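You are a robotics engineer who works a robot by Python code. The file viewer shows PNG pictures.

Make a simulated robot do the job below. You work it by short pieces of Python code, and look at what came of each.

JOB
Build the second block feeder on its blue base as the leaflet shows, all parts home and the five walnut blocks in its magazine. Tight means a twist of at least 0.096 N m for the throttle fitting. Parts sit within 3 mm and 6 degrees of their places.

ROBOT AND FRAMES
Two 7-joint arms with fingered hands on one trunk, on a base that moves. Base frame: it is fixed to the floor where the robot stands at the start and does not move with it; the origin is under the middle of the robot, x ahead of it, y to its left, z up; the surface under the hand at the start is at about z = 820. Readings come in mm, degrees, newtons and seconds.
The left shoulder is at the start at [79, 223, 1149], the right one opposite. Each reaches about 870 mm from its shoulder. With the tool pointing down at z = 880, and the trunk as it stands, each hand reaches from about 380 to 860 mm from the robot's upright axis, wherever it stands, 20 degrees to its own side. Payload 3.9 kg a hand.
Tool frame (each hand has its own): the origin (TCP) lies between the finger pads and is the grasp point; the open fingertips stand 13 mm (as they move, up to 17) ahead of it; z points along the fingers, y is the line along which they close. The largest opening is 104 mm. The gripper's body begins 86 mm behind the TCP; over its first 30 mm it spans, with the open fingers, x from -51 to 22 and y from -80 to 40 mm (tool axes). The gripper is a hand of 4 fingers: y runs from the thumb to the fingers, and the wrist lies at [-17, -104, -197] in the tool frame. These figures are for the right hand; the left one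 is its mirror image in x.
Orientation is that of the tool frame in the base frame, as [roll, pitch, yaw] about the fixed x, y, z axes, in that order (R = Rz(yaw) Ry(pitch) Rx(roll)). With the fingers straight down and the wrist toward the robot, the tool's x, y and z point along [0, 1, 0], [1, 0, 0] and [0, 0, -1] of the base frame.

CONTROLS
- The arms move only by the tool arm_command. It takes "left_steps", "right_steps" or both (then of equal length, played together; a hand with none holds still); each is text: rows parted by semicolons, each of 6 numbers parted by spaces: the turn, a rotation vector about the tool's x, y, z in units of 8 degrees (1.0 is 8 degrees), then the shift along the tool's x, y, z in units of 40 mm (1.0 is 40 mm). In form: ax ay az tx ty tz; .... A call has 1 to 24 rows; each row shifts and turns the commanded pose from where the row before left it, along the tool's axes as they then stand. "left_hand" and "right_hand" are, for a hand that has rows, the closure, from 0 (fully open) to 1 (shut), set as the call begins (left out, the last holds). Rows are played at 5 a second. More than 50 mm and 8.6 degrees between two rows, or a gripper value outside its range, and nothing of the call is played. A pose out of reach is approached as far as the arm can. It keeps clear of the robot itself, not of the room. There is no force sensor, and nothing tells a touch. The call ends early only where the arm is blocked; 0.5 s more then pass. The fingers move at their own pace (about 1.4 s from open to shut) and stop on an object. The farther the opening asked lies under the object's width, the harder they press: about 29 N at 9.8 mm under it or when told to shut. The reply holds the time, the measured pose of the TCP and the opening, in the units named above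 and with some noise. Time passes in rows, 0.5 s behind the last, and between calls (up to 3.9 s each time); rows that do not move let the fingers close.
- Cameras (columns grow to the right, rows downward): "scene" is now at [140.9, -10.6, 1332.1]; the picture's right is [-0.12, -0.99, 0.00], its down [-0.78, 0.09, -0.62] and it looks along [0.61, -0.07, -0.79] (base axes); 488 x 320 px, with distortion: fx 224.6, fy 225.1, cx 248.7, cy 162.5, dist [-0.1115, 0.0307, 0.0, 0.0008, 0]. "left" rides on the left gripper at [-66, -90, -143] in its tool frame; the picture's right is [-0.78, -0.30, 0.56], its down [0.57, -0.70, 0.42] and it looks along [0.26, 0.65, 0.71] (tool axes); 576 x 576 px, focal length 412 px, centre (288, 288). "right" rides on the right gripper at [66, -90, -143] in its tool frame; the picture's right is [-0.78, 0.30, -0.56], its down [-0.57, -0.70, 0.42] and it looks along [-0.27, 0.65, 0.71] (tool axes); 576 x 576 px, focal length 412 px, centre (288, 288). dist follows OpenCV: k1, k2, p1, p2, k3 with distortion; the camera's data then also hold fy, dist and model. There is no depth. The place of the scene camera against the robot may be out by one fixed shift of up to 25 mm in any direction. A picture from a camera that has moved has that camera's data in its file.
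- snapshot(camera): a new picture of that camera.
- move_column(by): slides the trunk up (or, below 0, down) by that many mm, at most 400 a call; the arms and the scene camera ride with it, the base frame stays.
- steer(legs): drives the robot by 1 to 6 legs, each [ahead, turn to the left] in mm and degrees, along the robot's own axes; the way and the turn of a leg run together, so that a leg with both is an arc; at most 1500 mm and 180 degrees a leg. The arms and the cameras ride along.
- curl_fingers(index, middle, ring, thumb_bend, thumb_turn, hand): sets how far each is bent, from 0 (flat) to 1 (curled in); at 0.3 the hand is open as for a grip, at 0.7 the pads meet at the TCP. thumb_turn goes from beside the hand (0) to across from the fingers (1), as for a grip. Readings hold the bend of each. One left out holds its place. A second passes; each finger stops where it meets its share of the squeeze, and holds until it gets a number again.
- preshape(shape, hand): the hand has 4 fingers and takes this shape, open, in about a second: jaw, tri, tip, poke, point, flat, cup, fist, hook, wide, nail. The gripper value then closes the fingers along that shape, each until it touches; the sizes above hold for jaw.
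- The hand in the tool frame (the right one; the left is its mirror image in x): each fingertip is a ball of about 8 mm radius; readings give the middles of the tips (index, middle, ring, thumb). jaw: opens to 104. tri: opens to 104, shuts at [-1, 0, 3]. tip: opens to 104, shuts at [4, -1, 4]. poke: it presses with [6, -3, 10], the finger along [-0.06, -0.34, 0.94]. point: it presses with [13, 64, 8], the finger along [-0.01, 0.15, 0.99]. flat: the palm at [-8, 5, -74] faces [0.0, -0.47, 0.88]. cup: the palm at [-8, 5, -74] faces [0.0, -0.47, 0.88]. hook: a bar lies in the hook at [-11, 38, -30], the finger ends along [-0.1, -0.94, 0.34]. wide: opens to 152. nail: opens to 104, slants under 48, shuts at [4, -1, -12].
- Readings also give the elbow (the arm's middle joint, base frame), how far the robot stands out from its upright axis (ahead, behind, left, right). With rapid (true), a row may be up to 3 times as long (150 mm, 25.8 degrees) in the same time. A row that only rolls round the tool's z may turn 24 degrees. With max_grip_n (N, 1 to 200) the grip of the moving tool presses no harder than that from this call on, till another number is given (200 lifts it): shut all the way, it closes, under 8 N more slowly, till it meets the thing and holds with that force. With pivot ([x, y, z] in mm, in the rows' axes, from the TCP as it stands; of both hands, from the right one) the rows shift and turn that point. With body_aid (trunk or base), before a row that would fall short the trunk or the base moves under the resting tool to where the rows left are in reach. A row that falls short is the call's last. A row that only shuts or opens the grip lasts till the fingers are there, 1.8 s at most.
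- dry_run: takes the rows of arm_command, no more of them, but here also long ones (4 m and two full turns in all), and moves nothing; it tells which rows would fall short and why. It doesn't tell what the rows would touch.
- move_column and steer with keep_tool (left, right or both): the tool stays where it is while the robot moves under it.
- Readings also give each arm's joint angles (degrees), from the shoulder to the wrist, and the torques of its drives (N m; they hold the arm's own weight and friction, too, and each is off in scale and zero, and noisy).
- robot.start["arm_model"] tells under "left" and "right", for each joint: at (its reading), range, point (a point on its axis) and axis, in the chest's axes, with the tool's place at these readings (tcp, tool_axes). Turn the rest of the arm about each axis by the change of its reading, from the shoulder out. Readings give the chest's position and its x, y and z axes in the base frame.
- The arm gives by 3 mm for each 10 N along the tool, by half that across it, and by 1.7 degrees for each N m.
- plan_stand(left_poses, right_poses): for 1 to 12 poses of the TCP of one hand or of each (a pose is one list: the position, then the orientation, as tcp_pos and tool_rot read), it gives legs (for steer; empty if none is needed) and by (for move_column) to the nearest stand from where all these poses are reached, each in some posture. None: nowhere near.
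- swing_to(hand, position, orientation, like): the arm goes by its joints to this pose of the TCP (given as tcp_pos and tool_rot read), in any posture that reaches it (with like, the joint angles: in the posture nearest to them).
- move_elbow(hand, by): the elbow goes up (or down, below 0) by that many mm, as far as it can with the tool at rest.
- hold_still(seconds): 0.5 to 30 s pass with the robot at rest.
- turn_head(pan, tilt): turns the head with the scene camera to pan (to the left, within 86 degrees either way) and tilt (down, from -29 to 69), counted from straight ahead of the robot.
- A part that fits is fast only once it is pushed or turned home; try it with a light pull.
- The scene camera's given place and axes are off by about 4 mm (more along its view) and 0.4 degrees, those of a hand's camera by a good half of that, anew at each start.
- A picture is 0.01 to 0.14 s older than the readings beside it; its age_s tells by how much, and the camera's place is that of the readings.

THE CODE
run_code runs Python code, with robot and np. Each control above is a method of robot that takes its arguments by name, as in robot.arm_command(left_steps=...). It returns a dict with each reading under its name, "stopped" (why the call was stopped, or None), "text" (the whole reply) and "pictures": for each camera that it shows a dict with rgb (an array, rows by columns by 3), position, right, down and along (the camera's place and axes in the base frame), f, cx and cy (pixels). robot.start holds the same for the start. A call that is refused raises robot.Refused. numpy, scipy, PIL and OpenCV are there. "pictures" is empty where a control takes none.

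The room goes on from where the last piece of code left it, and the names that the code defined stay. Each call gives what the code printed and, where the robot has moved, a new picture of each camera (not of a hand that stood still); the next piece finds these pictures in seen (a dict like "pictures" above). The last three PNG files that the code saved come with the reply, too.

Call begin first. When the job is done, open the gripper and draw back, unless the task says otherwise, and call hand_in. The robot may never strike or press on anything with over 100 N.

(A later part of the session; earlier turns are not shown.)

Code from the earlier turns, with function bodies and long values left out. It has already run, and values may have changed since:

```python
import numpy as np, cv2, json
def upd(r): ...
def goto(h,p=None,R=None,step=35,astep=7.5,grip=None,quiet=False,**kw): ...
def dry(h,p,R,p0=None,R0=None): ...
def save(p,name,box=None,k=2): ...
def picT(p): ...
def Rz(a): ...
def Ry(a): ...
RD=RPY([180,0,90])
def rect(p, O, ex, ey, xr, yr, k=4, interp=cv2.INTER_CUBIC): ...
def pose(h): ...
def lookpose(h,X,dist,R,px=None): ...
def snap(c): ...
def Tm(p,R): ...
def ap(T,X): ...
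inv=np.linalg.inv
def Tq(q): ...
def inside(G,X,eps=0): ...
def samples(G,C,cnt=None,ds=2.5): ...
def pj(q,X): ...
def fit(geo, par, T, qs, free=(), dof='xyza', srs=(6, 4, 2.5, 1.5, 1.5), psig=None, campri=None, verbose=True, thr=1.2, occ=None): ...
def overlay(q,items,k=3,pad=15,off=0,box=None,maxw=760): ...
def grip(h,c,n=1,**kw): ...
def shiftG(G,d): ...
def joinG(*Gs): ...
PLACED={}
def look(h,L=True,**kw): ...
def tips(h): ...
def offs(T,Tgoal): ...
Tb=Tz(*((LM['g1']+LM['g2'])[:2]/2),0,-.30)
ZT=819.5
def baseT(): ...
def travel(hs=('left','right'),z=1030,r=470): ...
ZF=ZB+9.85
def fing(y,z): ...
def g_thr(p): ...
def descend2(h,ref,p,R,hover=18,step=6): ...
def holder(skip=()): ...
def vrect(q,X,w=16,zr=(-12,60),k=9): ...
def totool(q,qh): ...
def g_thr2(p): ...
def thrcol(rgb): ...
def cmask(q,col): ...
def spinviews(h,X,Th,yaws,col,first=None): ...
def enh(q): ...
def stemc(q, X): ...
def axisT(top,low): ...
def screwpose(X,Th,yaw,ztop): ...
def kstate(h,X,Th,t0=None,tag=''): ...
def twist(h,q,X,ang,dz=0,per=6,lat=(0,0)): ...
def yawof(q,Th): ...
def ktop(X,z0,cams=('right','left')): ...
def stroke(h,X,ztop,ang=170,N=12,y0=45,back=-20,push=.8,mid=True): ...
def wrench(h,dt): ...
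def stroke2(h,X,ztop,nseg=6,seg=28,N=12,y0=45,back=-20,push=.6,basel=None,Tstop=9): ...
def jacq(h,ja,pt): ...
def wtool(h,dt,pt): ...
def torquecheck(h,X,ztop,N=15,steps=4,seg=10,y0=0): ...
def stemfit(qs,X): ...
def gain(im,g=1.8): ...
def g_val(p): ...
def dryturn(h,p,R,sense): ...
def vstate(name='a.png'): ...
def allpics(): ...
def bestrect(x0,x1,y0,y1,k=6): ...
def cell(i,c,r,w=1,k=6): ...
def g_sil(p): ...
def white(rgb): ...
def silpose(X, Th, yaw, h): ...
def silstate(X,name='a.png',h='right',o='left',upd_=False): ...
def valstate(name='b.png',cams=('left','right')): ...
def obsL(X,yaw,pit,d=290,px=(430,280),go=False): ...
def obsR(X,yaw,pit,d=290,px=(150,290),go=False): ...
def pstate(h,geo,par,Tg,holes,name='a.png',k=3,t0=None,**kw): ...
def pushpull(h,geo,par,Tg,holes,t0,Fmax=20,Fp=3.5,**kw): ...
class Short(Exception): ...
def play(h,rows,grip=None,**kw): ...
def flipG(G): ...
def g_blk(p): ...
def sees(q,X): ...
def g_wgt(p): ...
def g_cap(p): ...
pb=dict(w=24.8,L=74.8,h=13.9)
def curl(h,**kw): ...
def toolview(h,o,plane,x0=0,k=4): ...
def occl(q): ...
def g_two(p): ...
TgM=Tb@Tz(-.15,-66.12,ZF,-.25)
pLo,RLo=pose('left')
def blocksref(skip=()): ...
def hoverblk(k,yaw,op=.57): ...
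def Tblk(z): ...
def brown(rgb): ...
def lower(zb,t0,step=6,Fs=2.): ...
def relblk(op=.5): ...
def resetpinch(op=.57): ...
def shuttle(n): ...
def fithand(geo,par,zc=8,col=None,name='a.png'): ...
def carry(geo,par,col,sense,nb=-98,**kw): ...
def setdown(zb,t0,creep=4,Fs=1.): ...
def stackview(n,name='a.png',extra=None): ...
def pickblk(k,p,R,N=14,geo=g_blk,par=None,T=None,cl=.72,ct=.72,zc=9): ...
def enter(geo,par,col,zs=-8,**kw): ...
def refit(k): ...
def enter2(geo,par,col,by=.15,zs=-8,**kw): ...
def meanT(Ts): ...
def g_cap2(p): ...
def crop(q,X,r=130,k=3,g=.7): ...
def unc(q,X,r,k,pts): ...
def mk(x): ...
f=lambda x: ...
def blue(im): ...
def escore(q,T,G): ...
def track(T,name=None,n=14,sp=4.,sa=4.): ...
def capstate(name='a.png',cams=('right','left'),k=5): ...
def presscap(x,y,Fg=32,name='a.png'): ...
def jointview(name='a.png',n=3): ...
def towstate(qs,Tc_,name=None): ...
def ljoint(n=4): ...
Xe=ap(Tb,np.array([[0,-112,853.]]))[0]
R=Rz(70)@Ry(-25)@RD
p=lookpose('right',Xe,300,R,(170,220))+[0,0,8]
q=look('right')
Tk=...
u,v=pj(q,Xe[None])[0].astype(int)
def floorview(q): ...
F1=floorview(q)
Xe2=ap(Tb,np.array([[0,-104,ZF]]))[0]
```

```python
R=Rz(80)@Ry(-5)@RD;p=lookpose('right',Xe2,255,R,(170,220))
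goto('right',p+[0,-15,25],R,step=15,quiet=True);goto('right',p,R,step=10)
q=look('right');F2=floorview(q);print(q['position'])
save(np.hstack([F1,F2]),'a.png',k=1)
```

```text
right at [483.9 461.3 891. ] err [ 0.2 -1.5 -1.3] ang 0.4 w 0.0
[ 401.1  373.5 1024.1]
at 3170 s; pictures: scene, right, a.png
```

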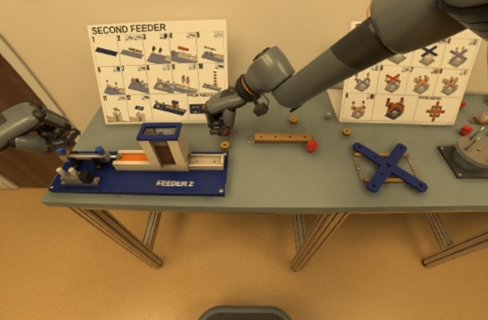

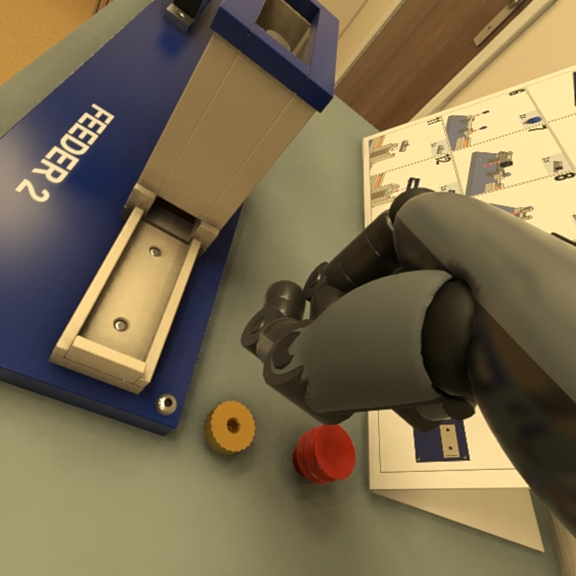

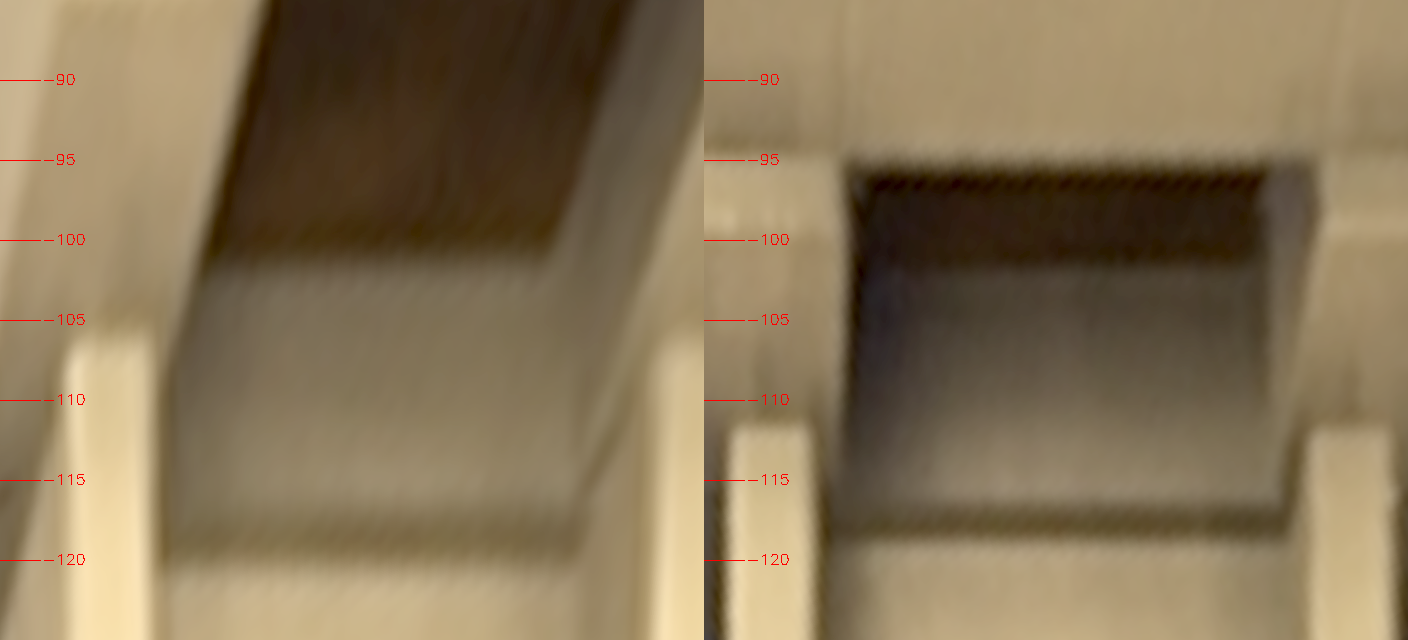

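```python
goto('right',[470,430,990],step=20,quiet=True)
goto('right',[330,400,1030],RD,step=25,quiet=True)
travel(hs=('left',),z=1060,r=440)
print(pose('left')[0],baseT())
```

```text
!! left hand out of reach, approached as far as the arm can: row 6 (row 6: joint 2, 7 at its end (1 is at the shoulder); short by 17.0 mm and 7.0 degrees)
Traceback (most recent call last):
  File "code293", line 3, in <module>
    travel(hs=('left',),z=1060,r=440)
    ~~~~~~^^^^^^^^^^^^^^^^^^^^^^^^^^^
  File "code55", line 13, in travel
    goto(h,p,Rz(b[2])@RD,quiet=True)
    ~~~~^^^^^^^^^^^^^^^^^^^^^^^^^^^^
  File "code3", line 29, in goto
    r=play(h,mkrows(p0,R0,p,R,step,astep),grip,**kw)
  File "code198", line 12, in play
    if STRICT[0]: raise Short(h)
                  ^^^^^^^^^^^^^^
Short: left
at 3177 s; pictures: scene, right, left
```

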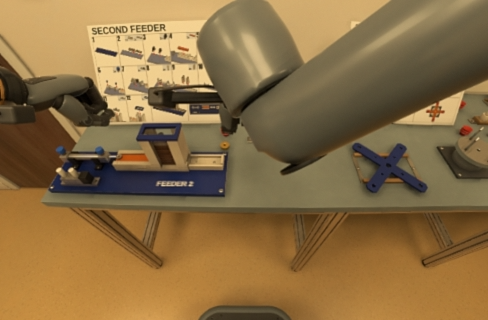

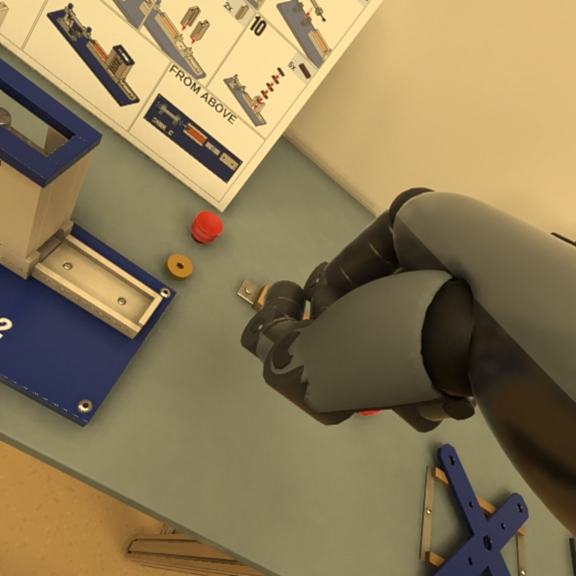

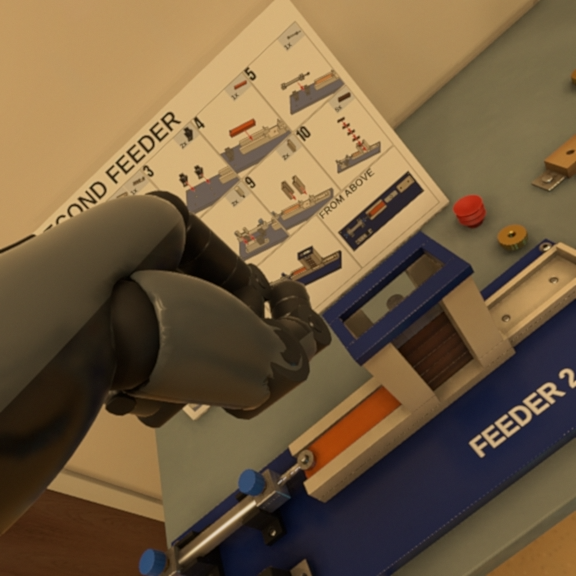

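```python
shuttle(-240)
Xv=ap(Tb,np.array([[-30,170,860.]]))[0];print(pose('left')[0])
for yaw,pit,d in ((0,-15,300),(10,-15,300),(-10,-15,300),(0,-35,300),(0,-40,330)): obsL(Xv,yaw,pit,d=d,px=(400,200))
```

```text
base [-239.6  398.     0.2]
[ 202.8  658.6 1044.2]
0 -15 [264. 919. 904.] az -5 el 32 [181. 890. 900.] [ 302.  970. 1040.] every row is in reach

10 -15 [251. 896. 904.] az 5 el 32 [159. 853. 900.] [ 293.  953. 1040.] every row is in reach

-10 -15 [282. 940. 904.] az -15 el 32 [194. 905. 900.] [ 328. 1005. 1040.] every row is in reach

0 -35 [257. 919. 858.] az -4 el 12 [140. 890. 837.] [285. 970. 988.] left hand would fall s
0 -40 [228. 921. 850.] az -4 el 7 [105. 892. 824.] [253. 972. 976.] left hand would fall s
at 3178 s; pictures: scene, right, left
```

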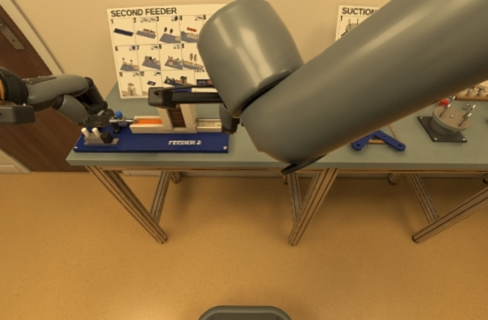

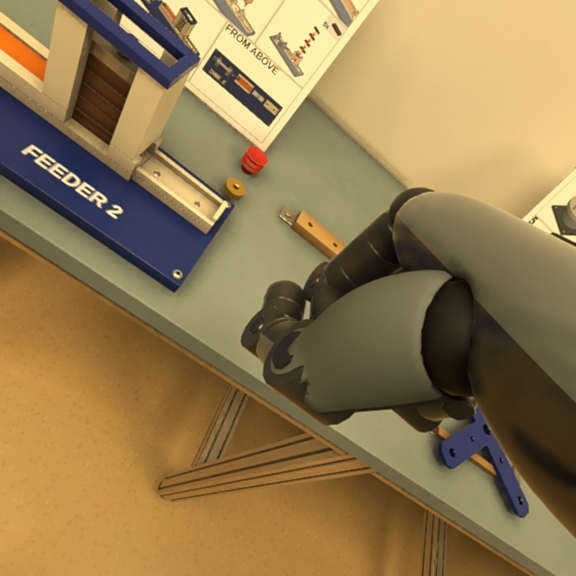

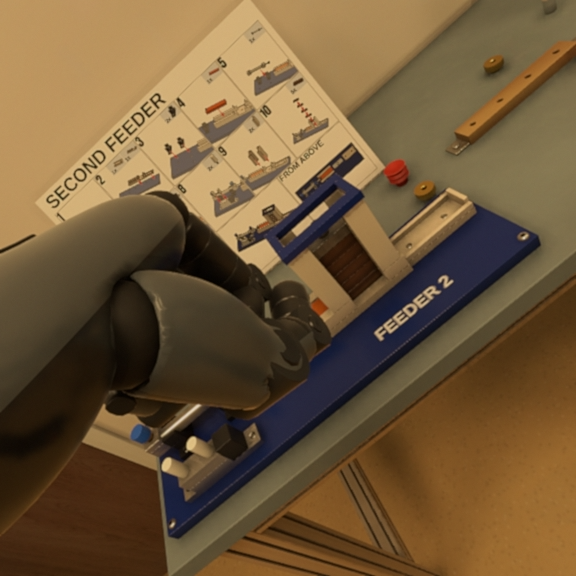

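```python
R=Rz(0)@Ry(-15)@RD;p=lookpose('left',Xv,300,R,(400,200))
goto('left',[240,800,990],step=25,quiet=True);goto('left',p,R,step=25)
q=look('left');print(q['d'])
Tv_=valstate(name=None,cams=('left',));print()
for nm in ('cyl','th1','th2','clip1','clip2','pusher','si1','si2','valve'):
    G0=PLACED[nm];c=np.mean([samples(G0,np.array([-300,0,1100.]))[0].mean(0)],0);G=shiftG(G0,-c);T0=Tb@Tm(c,np.eye(3))
    oth=joinG(*[PLACED[k] for k in PLACED if k!=nm])
    T,_=fit(lambda p:G,{},T0,[q],dof='yz',psig=[1,2,2,2,2,2],srs=(3,2,1.5),verbose=False,occ=lambda X:inside(oth,ap(inv(Tb),X),.3));print(nm,offs(T,T0)[0].round(1))
im=np.array(overlay(q,[(joinG(*[PLACED[k] for k in ('cyl','th1','th2','clip1','clip2','pusher','si1','si2','valve')]),Tb)],k=4,maxw=1100));save((255*(im/255.)**.7).astype(np.uint8),'a.png',k=1)
im=rect(q,ap(Tb,np.array([[-20,0,860.]]))[0],-Tb[:3,1],[.53,0,.85],(-270,-50),(-70,60),k=6);save((255*(im/255.)**.65).astype(np.uint8),'b.png',k=1)
```

```text
left at [263.4 919.8 903.6] err [-0.8  0.4 -0.6] ang 0.2 w 0.0
[-0.1  0.5  0.4]
valve [-0.7  0.2  0.9] [-0.2 -1.2 -0.1] ends z [np.float64(0.72), np.float64(0.99)] 
cyl [-0.   0.   0.2]
th1 [-0.   0.1 -0.2]
th2 [-0.   0.  -0.1]
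clip1 [ 0.  -0.1 -1.4]
clip2 [ 0.  -0.1 -1.1]
pusher [ 0.  -0.1  0.2]
si1 [ 0.  -0.2 -0.5]
si2 [-0.   0.1  0. ]
valve [-0.   0.2  0. ]
at 3182 s; pictures: scene, left, a.png, b.png
```

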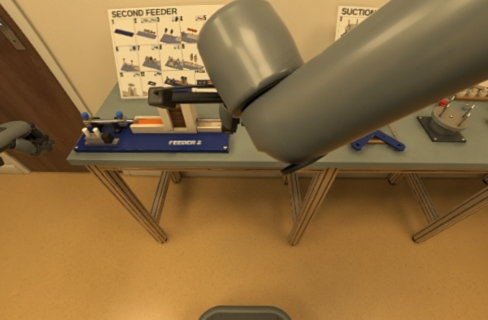

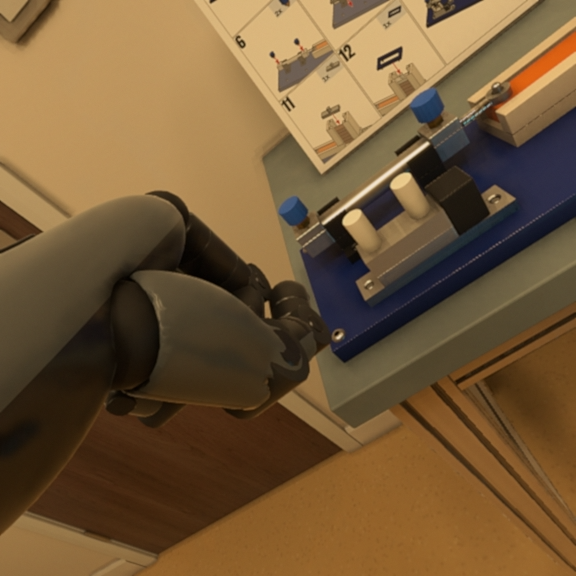

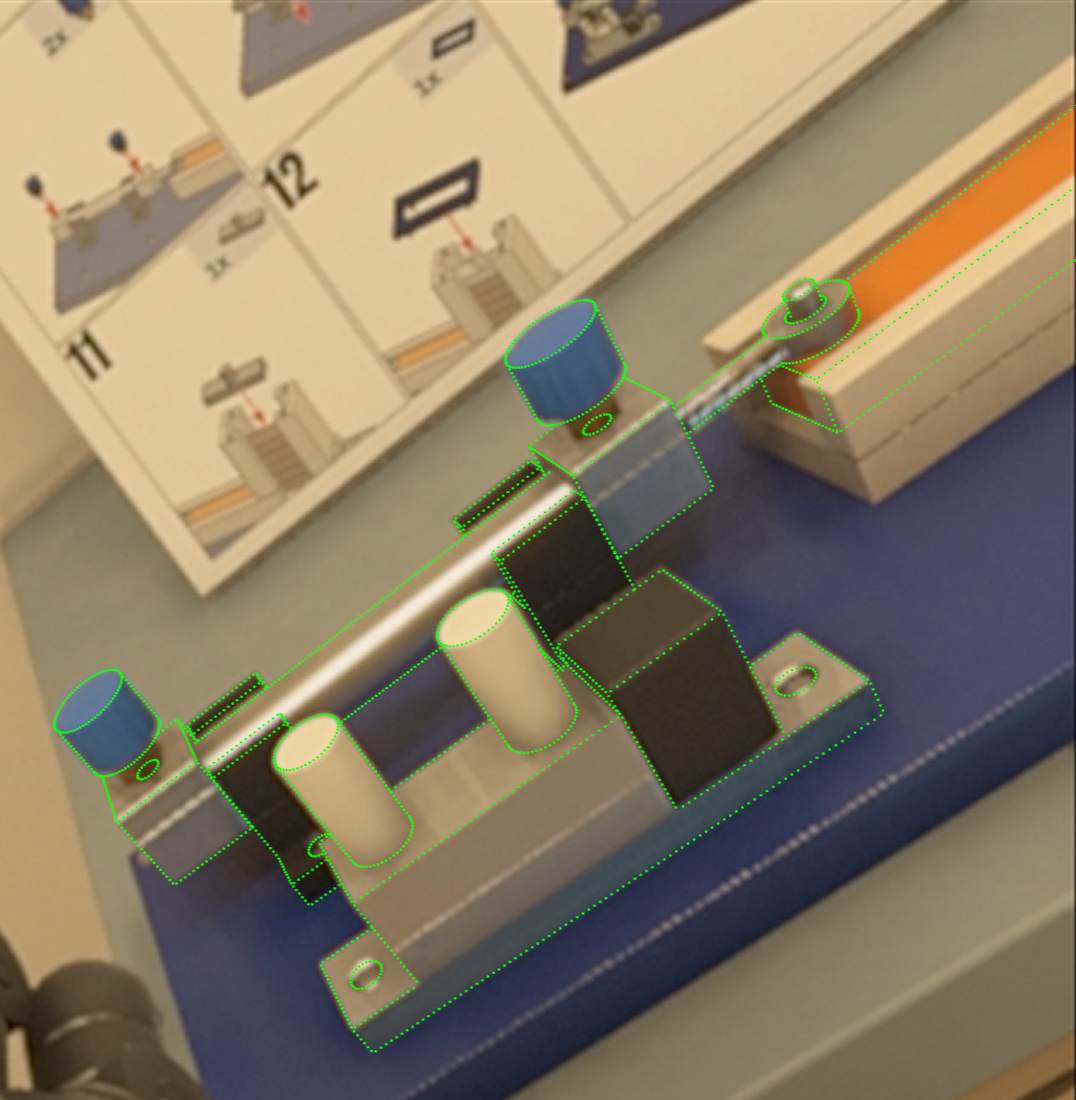

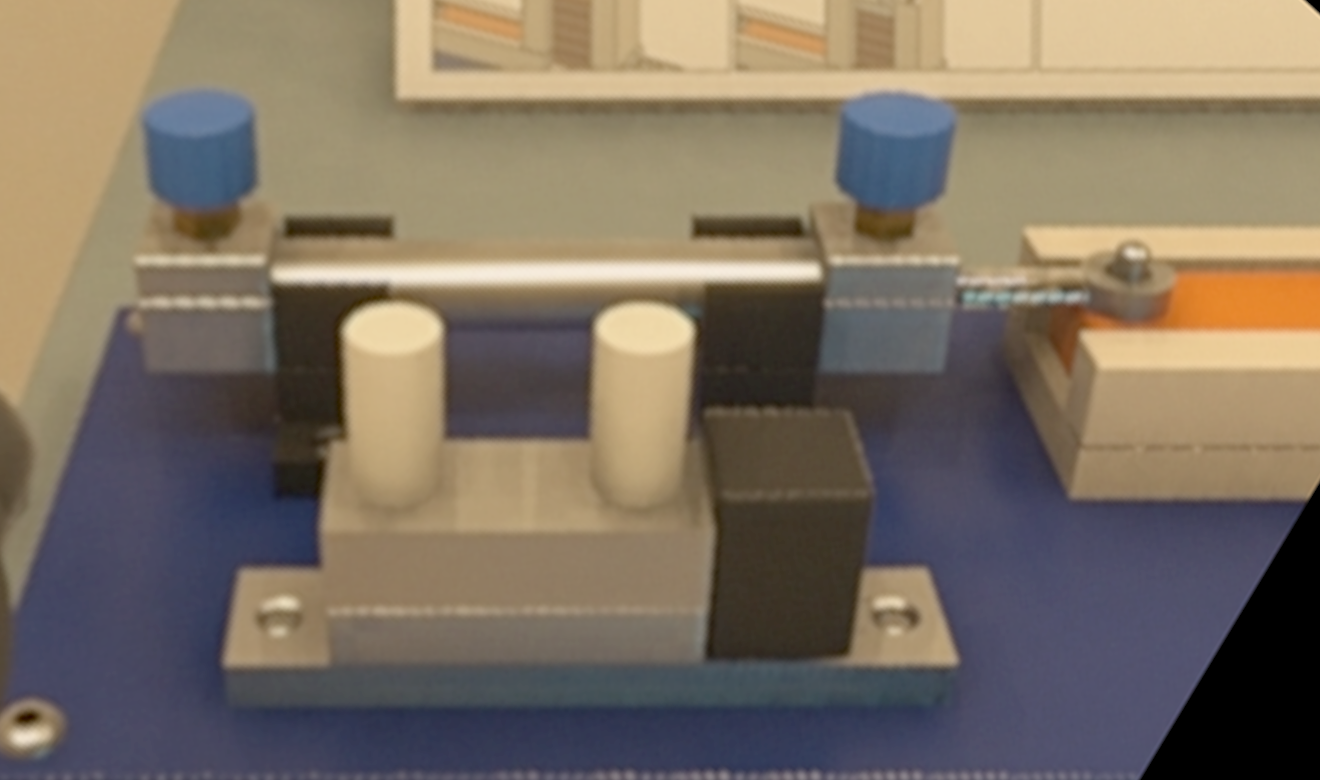

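```python
goto('left',[200,880,980],step=25,quiet=True)
pl=[170,740,960];print(dry('left',pl,Ry(-15)@RD)[:60]);pr=[200,170,980];print(dry('right',pr,RD)[:60])
if dry('left',pl,Ry(-15)@RD).startswith('every'): goto('left',pl,step=25)
if dry('right',pr,RD).startswith('every'): goto('right',pr,RD,step=25)
for h in ('left','right'):
    upd(robot.preshape(shape='jaw',hand=h));grip(h,0,n=2,max_grip_n=200);tips(h)
upd(robot.hold_still(seconds=2))
q=snap('scene');save(cv2.resize(q['rgb'][0:190,50:488],None,fx=3.4,fy=3.4,interpolation=cv2.INTER_CUBIC),'a.png',k=1)
q0=robot.start['pictures']['scene'];save(cv2.resize(q0['rgb'],None,fx=2.5,fy=2.5,interpolation=cv2.INTER_CUBIC),'b.png',k=1)
```

```text
every row is in reach
left fingertips at the last pose, as n
right hand would fall short: row 1, 2, 3, 4 (row 1: joint 4,
left at [168.8 739.9 961.5] err [-1.2 -0.1  1.5] ang 0.5 w 0.0
left w 103.0 [[-12.2, 55.0, 4.2], [11.0, 58.7, 4.4], [34.3, 58.7, 1.5], [-0.2, -60.1, 0.0]] [0.33, 0.3, 0.3, 0.34, 0.97]
right w 102.9 [[12.1, 57.0, 3.7], [-11.0, 60.7, 4.4], [-35.1, 59.0, 0.7], [0.5, -60.1, 0.8]] [0.32, 0.3, 0.3, 0.3, 0.97]
at 3190 s; pictures: scene, right, left, a.png, b.png
```

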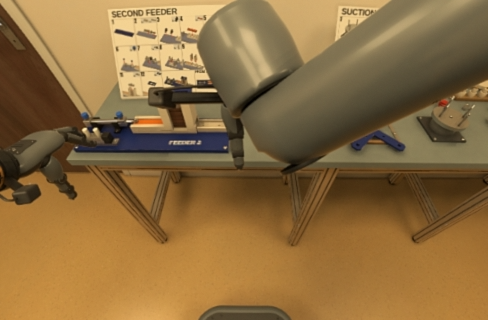

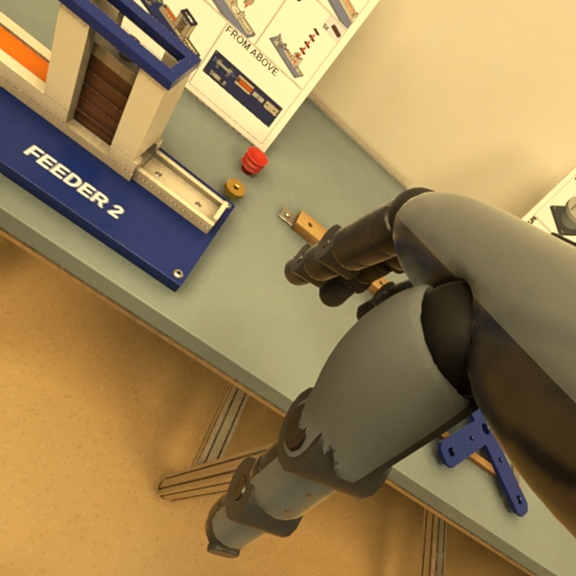

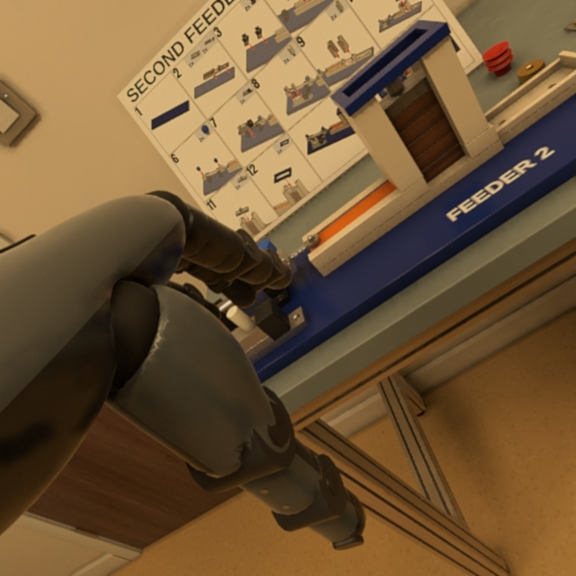

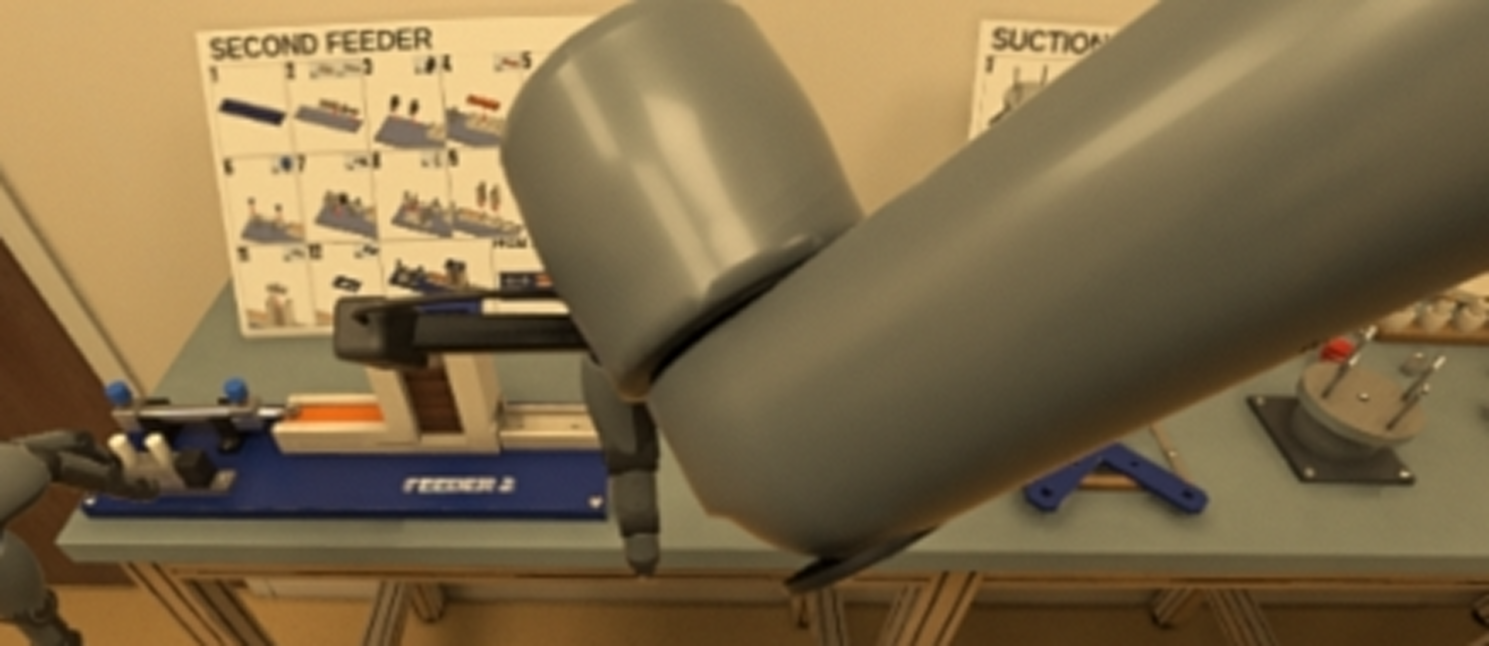

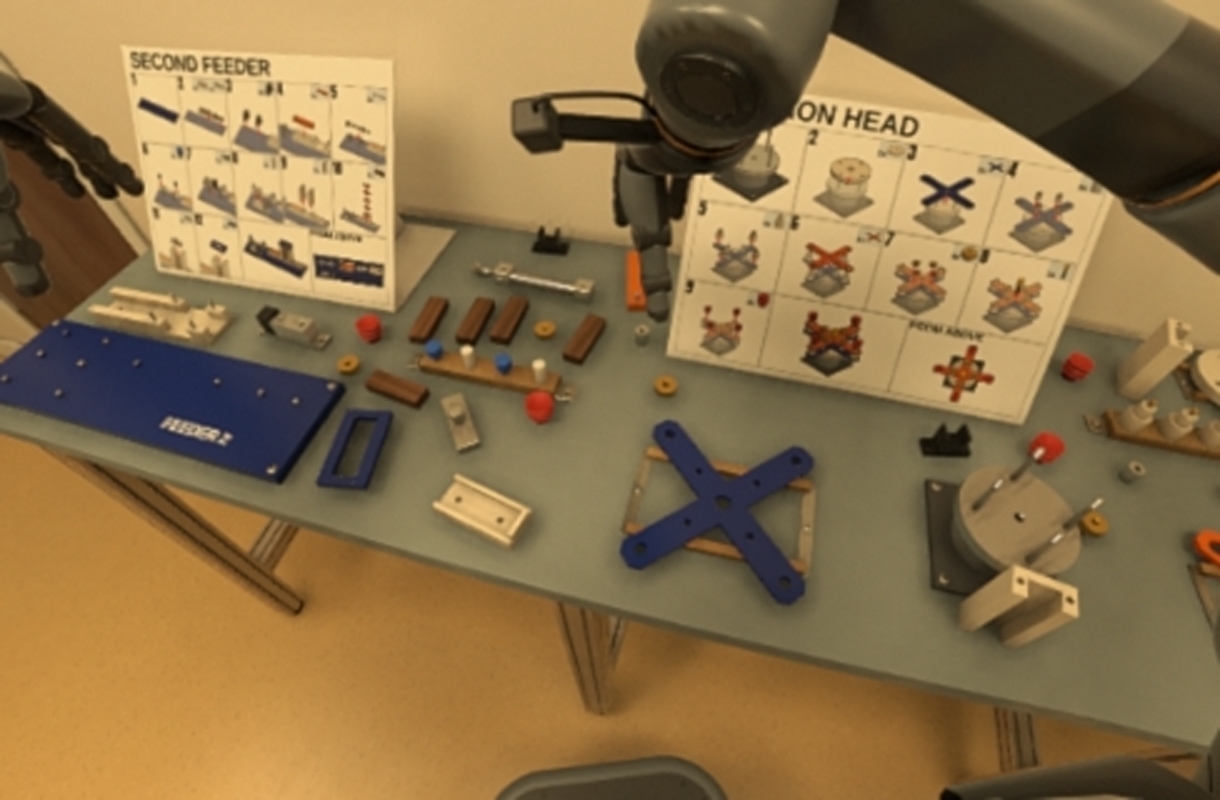

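```python
print(pose('right')[0])
for wp in ([235,400,980],[225,150,900]):
    t_=dry('right',wp,RD);print(t_[:120])
    if t_.startswith('every'): goto('right',wp,RD,step=25)
    else: break
q=snap('scene')
def top(q): return rect(q,[0,0,ZT+10],[0,-1,0],[1,0,0],(-960,700),(290,760),k=.9)
q0=dict(robot.start['pictures']['scene'])
try:
    q0T=picT(q0);save(np.vstack([top(q0T),top(q)]),'a.png',k=1)
except Exception as ex: print(ex)
```

```text
[ 188.5  400.8 1030.2]
every row is in reach
right fingertips at the last pose, as now bent (base frame): [[419.0, 280.0, 976.0], [414.0, 257.0
right at [234.8 399.3 979.3] err [-0.2 -0.7 -0.7] ang 0.4 w 102.9
every row is in reach
right fingertips at the last pose, as now bent (base frame): [[320.0, 51.0, 895.0], [314.0, 28.0, 
right at [222.6 151.5 901. ] err [-2.4  1.5  1. ] ang 0.3 w 102.9
at 3196 s; pictures: scene, right, a.png
```

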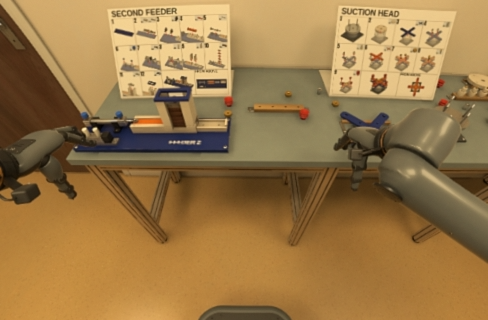

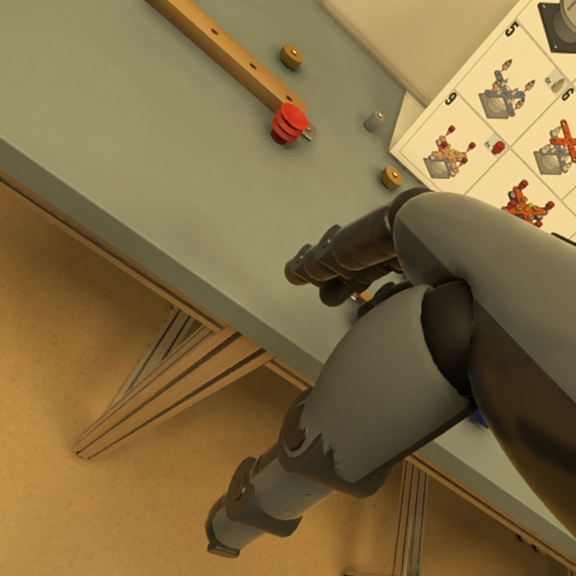

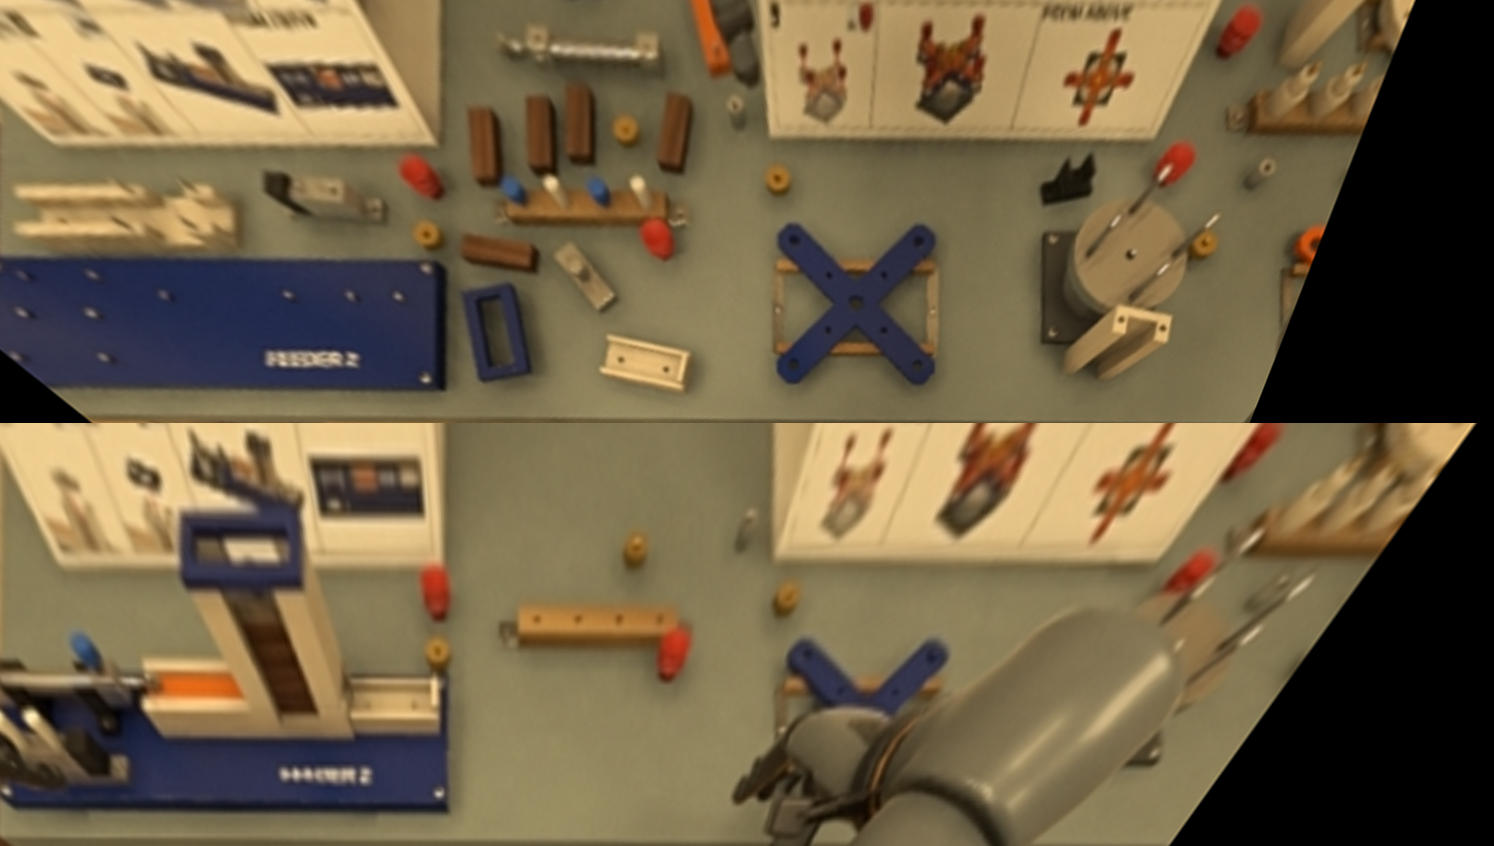

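Request:
hand_in()

```text
Handed in.
```

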